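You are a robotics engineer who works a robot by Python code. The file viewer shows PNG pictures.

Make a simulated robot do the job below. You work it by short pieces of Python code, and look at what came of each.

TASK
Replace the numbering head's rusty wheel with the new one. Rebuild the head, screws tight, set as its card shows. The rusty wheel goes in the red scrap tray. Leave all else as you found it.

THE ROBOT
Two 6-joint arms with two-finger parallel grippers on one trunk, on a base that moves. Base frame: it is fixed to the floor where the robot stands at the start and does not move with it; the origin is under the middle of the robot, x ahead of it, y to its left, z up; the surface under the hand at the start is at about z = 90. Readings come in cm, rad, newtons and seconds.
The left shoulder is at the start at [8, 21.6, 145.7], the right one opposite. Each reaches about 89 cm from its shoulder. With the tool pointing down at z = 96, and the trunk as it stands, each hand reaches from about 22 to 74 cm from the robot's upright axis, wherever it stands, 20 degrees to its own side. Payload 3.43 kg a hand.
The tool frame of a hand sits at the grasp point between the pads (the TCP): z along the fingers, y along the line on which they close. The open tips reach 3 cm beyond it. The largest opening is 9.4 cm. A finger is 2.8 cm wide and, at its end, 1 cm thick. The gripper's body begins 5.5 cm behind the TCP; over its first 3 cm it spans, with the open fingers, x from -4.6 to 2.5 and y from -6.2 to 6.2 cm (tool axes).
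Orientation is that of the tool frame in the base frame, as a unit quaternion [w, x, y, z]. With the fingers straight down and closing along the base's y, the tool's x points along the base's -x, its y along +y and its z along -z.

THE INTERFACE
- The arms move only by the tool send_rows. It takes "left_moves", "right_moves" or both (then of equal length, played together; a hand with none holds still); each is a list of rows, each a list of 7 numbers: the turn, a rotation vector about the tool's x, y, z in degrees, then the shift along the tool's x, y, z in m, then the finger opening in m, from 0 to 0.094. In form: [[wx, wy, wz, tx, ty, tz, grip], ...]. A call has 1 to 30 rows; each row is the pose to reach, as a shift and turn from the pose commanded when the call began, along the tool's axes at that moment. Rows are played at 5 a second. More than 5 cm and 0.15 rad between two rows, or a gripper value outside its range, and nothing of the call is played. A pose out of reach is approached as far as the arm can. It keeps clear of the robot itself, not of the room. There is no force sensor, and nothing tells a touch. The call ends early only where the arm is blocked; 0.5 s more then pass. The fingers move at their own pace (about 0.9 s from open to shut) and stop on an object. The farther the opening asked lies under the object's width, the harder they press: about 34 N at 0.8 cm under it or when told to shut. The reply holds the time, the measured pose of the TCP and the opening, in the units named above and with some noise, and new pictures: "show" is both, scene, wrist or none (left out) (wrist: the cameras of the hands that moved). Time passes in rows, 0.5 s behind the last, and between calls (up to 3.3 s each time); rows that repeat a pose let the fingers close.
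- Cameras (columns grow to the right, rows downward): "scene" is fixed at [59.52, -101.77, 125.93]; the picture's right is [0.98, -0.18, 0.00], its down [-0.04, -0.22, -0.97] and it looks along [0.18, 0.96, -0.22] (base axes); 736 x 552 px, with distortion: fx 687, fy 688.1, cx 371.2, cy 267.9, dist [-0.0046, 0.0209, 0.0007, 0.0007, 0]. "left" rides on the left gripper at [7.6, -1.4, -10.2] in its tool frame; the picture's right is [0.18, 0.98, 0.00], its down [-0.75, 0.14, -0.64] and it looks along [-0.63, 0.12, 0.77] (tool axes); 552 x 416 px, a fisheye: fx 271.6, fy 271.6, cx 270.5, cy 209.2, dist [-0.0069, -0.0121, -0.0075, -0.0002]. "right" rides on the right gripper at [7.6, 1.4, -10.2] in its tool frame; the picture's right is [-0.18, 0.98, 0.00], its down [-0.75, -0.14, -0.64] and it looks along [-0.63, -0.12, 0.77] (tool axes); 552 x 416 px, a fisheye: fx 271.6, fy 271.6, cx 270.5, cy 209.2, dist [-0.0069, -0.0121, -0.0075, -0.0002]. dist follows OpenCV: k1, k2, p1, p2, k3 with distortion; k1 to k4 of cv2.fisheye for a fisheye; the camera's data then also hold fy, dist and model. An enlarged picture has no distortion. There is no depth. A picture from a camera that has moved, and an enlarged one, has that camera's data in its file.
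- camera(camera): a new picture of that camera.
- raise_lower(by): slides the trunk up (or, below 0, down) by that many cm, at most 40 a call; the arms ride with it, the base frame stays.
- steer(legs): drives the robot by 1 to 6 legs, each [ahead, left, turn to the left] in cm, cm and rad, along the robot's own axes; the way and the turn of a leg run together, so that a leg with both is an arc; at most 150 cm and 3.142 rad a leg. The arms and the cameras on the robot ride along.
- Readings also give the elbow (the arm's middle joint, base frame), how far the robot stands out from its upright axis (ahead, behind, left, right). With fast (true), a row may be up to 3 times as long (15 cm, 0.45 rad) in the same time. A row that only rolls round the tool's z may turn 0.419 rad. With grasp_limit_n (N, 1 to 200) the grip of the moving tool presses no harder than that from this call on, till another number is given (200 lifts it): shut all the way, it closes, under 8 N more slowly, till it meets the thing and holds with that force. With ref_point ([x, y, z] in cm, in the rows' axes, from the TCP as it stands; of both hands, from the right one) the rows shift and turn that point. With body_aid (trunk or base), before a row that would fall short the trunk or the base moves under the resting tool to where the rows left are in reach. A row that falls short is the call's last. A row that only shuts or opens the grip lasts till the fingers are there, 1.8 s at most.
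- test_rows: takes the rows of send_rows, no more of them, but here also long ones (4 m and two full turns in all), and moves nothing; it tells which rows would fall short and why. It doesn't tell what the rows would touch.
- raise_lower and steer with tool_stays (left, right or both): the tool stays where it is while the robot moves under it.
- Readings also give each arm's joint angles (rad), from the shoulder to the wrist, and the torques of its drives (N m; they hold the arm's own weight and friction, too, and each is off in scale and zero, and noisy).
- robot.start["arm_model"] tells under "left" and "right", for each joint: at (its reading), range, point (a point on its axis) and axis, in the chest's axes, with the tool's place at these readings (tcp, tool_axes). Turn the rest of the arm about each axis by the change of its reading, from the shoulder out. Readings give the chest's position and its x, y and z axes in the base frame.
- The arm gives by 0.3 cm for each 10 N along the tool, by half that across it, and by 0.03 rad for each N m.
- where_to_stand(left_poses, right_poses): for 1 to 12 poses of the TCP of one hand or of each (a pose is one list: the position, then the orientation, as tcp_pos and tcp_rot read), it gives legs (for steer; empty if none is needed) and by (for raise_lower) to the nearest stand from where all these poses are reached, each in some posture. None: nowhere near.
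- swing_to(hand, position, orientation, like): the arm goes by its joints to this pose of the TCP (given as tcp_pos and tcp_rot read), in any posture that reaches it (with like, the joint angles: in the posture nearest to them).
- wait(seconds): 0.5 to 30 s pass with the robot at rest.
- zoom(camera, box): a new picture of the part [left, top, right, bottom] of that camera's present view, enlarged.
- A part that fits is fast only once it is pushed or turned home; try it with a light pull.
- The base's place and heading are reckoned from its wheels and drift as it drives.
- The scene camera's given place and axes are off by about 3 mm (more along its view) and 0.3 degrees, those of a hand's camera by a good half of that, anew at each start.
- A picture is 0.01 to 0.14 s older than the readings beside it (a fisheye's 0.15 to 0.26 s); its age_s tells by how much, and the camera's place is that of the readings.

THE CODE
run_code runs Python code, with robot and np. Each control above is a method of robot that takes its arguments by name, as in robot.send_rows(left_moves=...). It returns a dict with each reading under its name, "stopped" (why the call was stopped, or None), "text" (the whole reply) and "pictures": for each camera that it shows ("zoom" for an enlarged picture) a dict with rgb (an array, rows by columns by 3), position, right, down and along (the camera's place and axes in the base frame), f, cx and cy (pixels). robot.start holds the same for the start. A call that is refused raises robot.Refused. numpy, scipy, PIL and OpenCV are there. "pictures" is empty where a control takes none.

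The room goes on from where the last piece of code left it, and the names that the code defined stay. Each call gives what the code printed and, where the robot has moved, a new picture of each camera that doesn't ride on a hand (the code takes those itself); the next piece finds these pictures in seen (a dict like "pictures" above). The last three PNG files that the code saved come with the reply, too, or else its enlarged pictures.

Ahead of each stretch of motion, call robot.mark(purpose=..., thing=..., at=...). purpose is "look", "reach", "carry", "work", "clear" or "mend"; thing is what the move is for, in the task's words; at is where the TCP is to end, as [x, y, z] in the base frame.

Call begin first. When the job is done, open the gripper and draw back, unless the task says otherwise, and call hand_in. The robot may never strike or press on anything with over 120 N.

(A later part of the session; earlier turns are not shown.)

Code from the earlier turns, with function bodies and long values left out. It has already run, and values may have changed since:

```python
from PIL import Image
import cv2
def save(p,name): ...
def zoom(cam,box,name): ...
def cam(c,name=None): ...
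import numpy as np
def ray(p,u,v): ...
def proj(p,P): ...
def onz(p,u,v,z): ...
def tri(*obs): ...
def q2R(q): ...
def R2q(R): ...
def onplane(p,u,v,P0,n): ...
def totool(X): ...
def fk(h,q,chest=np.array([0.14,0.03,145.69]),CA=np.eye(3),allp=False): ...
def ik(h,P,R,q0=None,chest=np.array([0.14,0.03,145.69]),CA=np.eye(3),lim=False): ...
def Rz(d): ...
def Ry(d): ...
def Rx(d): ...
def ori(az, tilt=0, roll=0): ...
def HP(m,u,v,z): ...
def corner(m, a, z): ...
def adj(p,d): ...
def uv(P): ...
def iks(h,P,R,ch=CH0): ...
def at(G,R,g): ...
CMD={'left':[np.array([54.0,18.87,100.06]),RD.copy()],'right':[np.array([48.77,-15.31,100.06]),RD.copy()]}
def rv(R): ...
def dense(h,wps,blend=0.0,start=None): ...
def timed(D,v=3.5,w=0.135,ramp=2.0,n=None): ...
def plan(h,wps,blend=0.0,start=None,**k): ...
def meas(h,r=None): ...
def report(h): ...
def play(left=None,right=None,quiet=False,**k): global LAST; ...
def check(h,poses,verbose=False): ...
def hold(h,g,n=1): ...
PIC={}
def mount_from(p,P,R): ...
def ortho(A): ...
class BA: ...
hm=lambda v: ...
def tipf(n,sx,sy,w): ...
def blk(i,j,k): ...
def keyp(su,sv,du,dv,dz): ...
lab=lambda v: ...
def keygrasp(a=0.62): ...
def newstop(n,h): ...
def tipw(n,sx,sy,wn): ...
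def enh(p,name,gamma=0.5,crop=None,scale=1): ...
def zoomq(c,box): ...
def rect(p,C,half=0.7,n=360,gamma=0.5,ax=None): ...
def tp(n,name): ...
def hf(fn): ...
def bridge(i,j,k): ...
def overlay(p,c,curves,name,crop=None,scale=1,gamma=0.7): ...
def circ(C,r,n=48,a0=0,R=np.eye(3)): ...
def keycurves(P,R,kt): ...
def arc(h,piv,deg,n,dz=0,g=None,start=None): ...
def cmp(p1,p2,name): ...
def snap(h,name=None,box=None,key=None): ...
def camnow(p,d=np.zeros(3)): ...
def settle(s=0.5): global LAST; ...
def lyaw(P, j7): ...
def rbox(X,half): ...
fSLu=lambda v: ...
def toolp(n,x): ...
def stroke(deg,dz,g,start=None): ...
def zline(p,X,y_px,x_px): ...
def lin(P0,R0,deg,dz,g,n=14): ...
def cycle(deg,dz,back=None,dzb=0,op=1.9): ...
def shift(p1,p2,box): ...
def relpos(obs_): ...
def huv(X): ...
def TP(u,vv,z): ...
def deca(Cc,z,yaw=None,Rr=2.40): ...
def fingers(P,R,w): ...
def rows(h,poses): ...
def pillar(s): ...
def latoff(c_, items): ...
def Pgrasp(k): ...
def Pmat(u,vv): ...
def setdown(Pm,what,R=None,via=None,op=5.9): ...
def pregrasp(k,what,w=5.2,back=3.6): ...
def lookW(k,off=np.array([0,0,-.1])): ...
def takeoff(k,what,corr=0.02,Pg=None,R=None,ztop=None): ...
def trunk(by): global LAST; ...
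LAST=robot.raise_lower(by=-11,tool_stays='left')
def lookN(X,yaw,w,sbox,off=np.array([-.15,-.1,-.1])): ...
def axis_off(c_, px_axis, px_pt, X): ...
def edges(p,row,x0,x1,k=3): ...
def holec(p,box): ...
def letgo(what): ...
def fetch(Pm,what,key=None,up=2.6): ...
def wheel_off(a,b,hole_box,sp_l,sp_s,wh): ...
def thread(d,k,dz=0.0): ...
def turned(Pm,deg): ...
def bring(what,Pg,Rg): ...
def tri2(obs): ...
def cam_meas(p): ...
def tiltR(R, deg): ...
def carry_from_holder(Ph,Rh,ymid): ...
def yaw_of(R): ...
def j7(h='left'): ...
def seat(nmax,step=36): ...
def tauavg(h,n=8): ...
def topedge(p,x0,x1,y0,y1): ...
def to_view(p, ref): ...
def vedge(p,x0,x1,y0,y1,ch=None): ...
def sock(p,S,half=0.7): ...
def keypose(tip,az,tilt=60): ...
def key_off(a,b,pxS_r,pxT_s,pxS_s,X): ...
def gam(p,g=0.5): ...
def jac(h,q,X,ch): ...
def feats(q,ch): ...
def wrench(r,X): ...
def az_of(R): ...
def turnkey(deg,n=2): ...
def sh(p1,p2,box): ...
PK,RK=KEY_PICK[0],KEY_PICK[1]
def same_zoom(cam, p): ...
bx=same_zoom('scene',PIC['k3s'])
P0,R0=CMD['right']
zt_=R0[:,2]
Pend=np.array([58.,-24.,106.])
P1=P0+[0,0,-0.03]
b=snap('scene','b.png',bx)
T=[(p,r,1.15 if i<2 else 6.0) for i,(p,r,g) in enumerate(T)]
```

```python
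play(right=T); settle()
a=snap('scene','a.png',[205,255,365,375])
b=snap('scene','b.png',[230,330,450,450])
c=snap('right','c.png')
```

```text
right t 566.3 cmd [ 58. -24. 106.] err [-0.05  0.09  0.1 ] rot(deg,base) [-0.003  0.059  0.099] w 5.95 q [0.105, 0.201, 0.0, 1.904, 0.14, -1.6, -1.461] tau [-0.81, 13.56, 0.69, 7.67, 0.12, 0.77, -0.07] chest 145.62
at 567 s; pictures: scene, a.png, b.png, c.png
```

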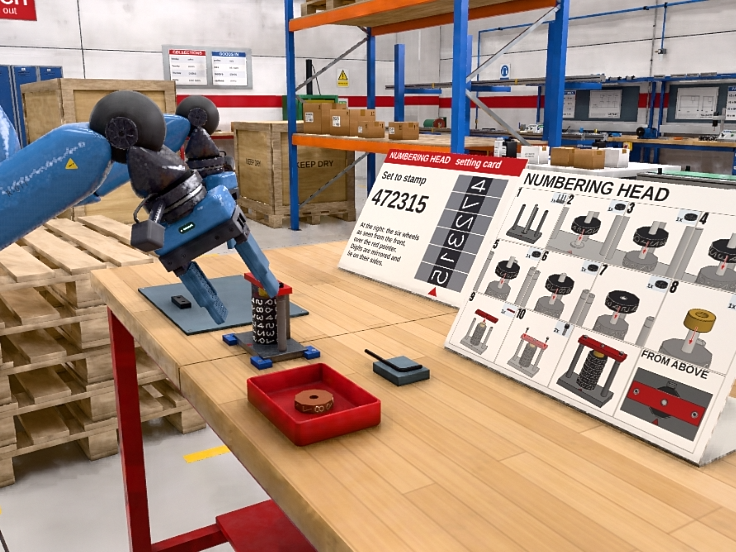

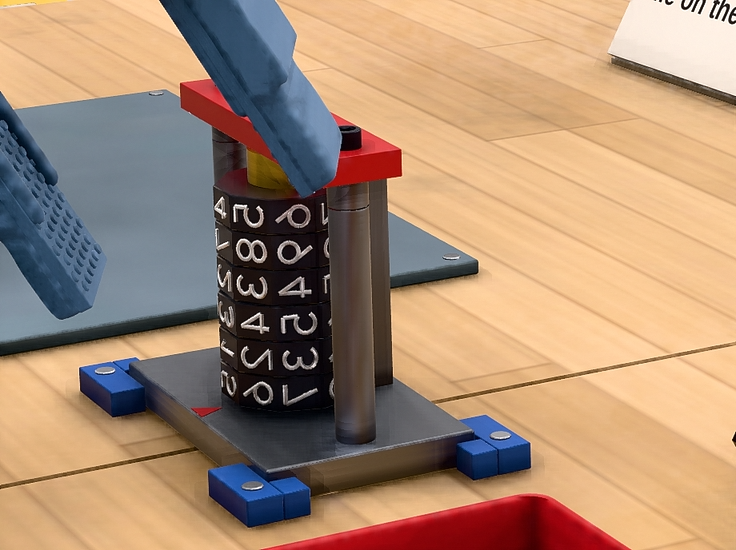

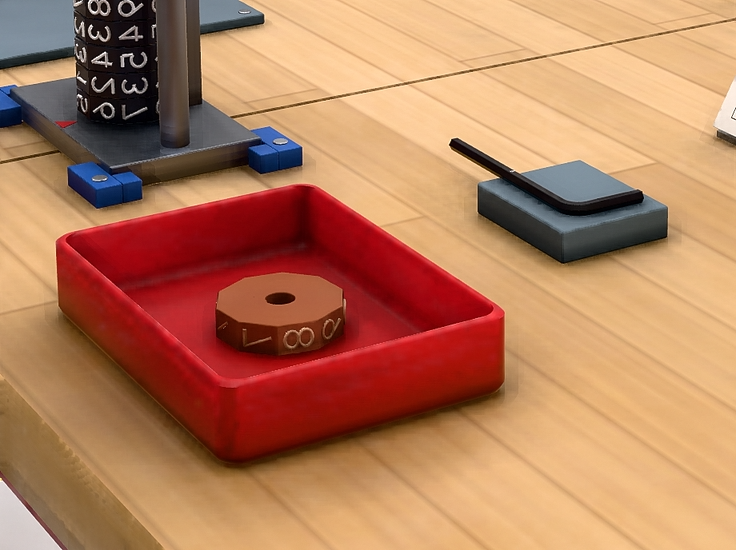

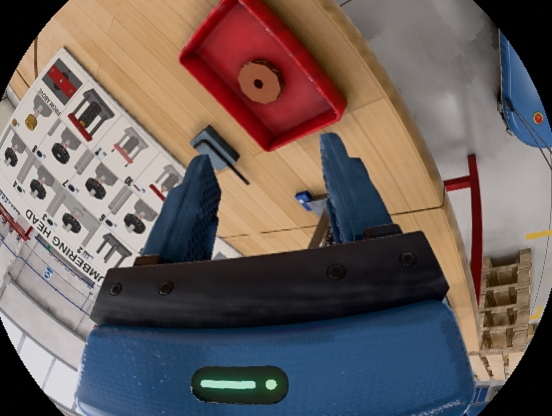

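```python
p0=robot.start['pictures']['scene']; p1=robot.camera(camera='scene')['pictures']['scene']
Image.fromarray(cv2.resize(np.vstack([np.asarray(p['rgb']).astype(np.uint8)[140:480,100:736] for p in (p0,p1)]),None,fx=1.5,fy=1.5,interpolation=cv2.INTER_CUBIC)).save('a.png')
b=snap('scene','b.png',[335,140,545,315])
print(meas('left')[0],meas('right')[0],LAST['left_gripper_width'],LAST['right_gripper_width'])
```

```text
[ 54.01  24.87 103.87] [ 57.97 -23.91 106.07] 5.98 5.95
at 567 s; pictures: a.png, b.png
```

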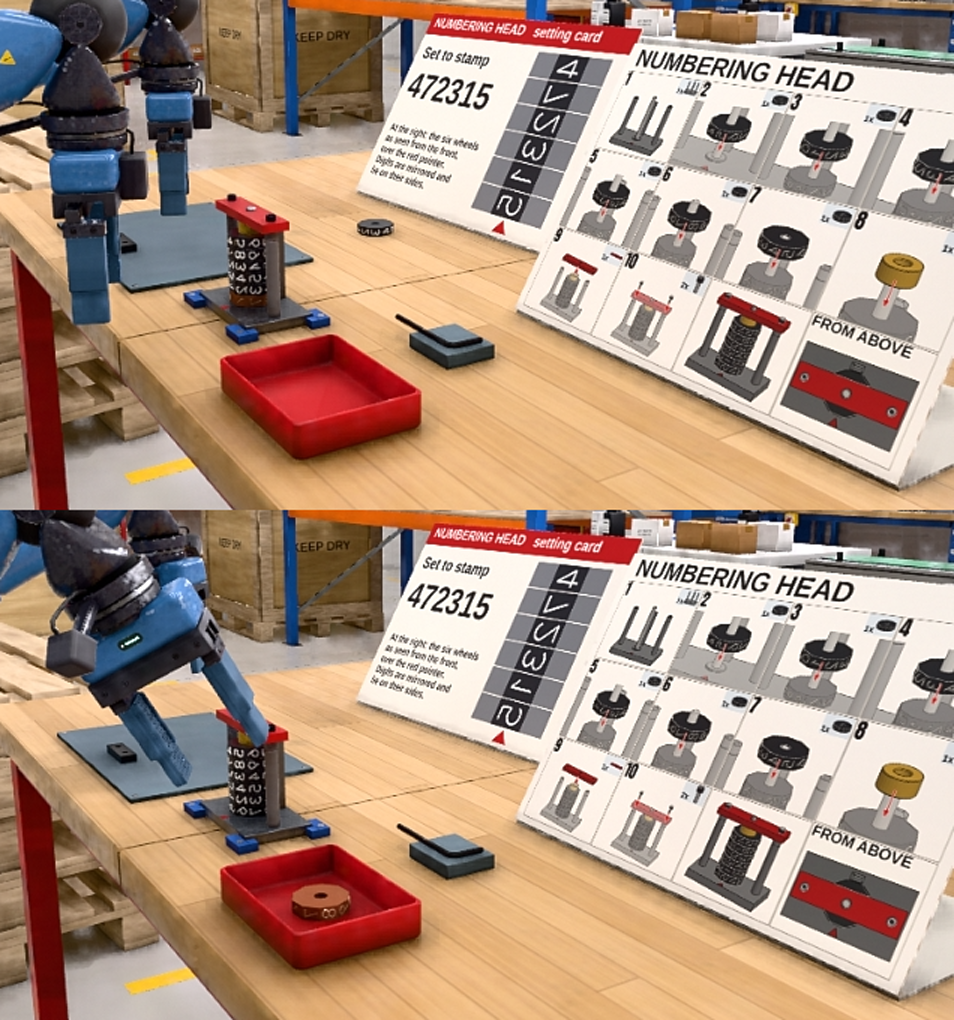

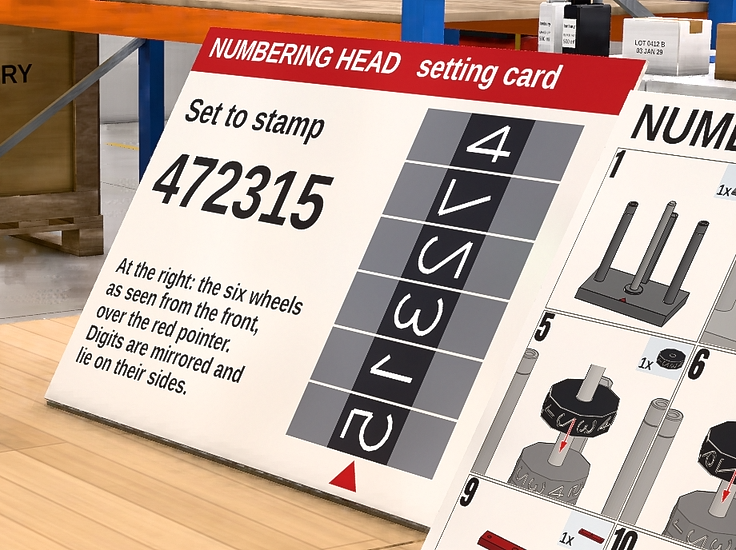

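Request:
hand_in()

```text
Handed in.
```

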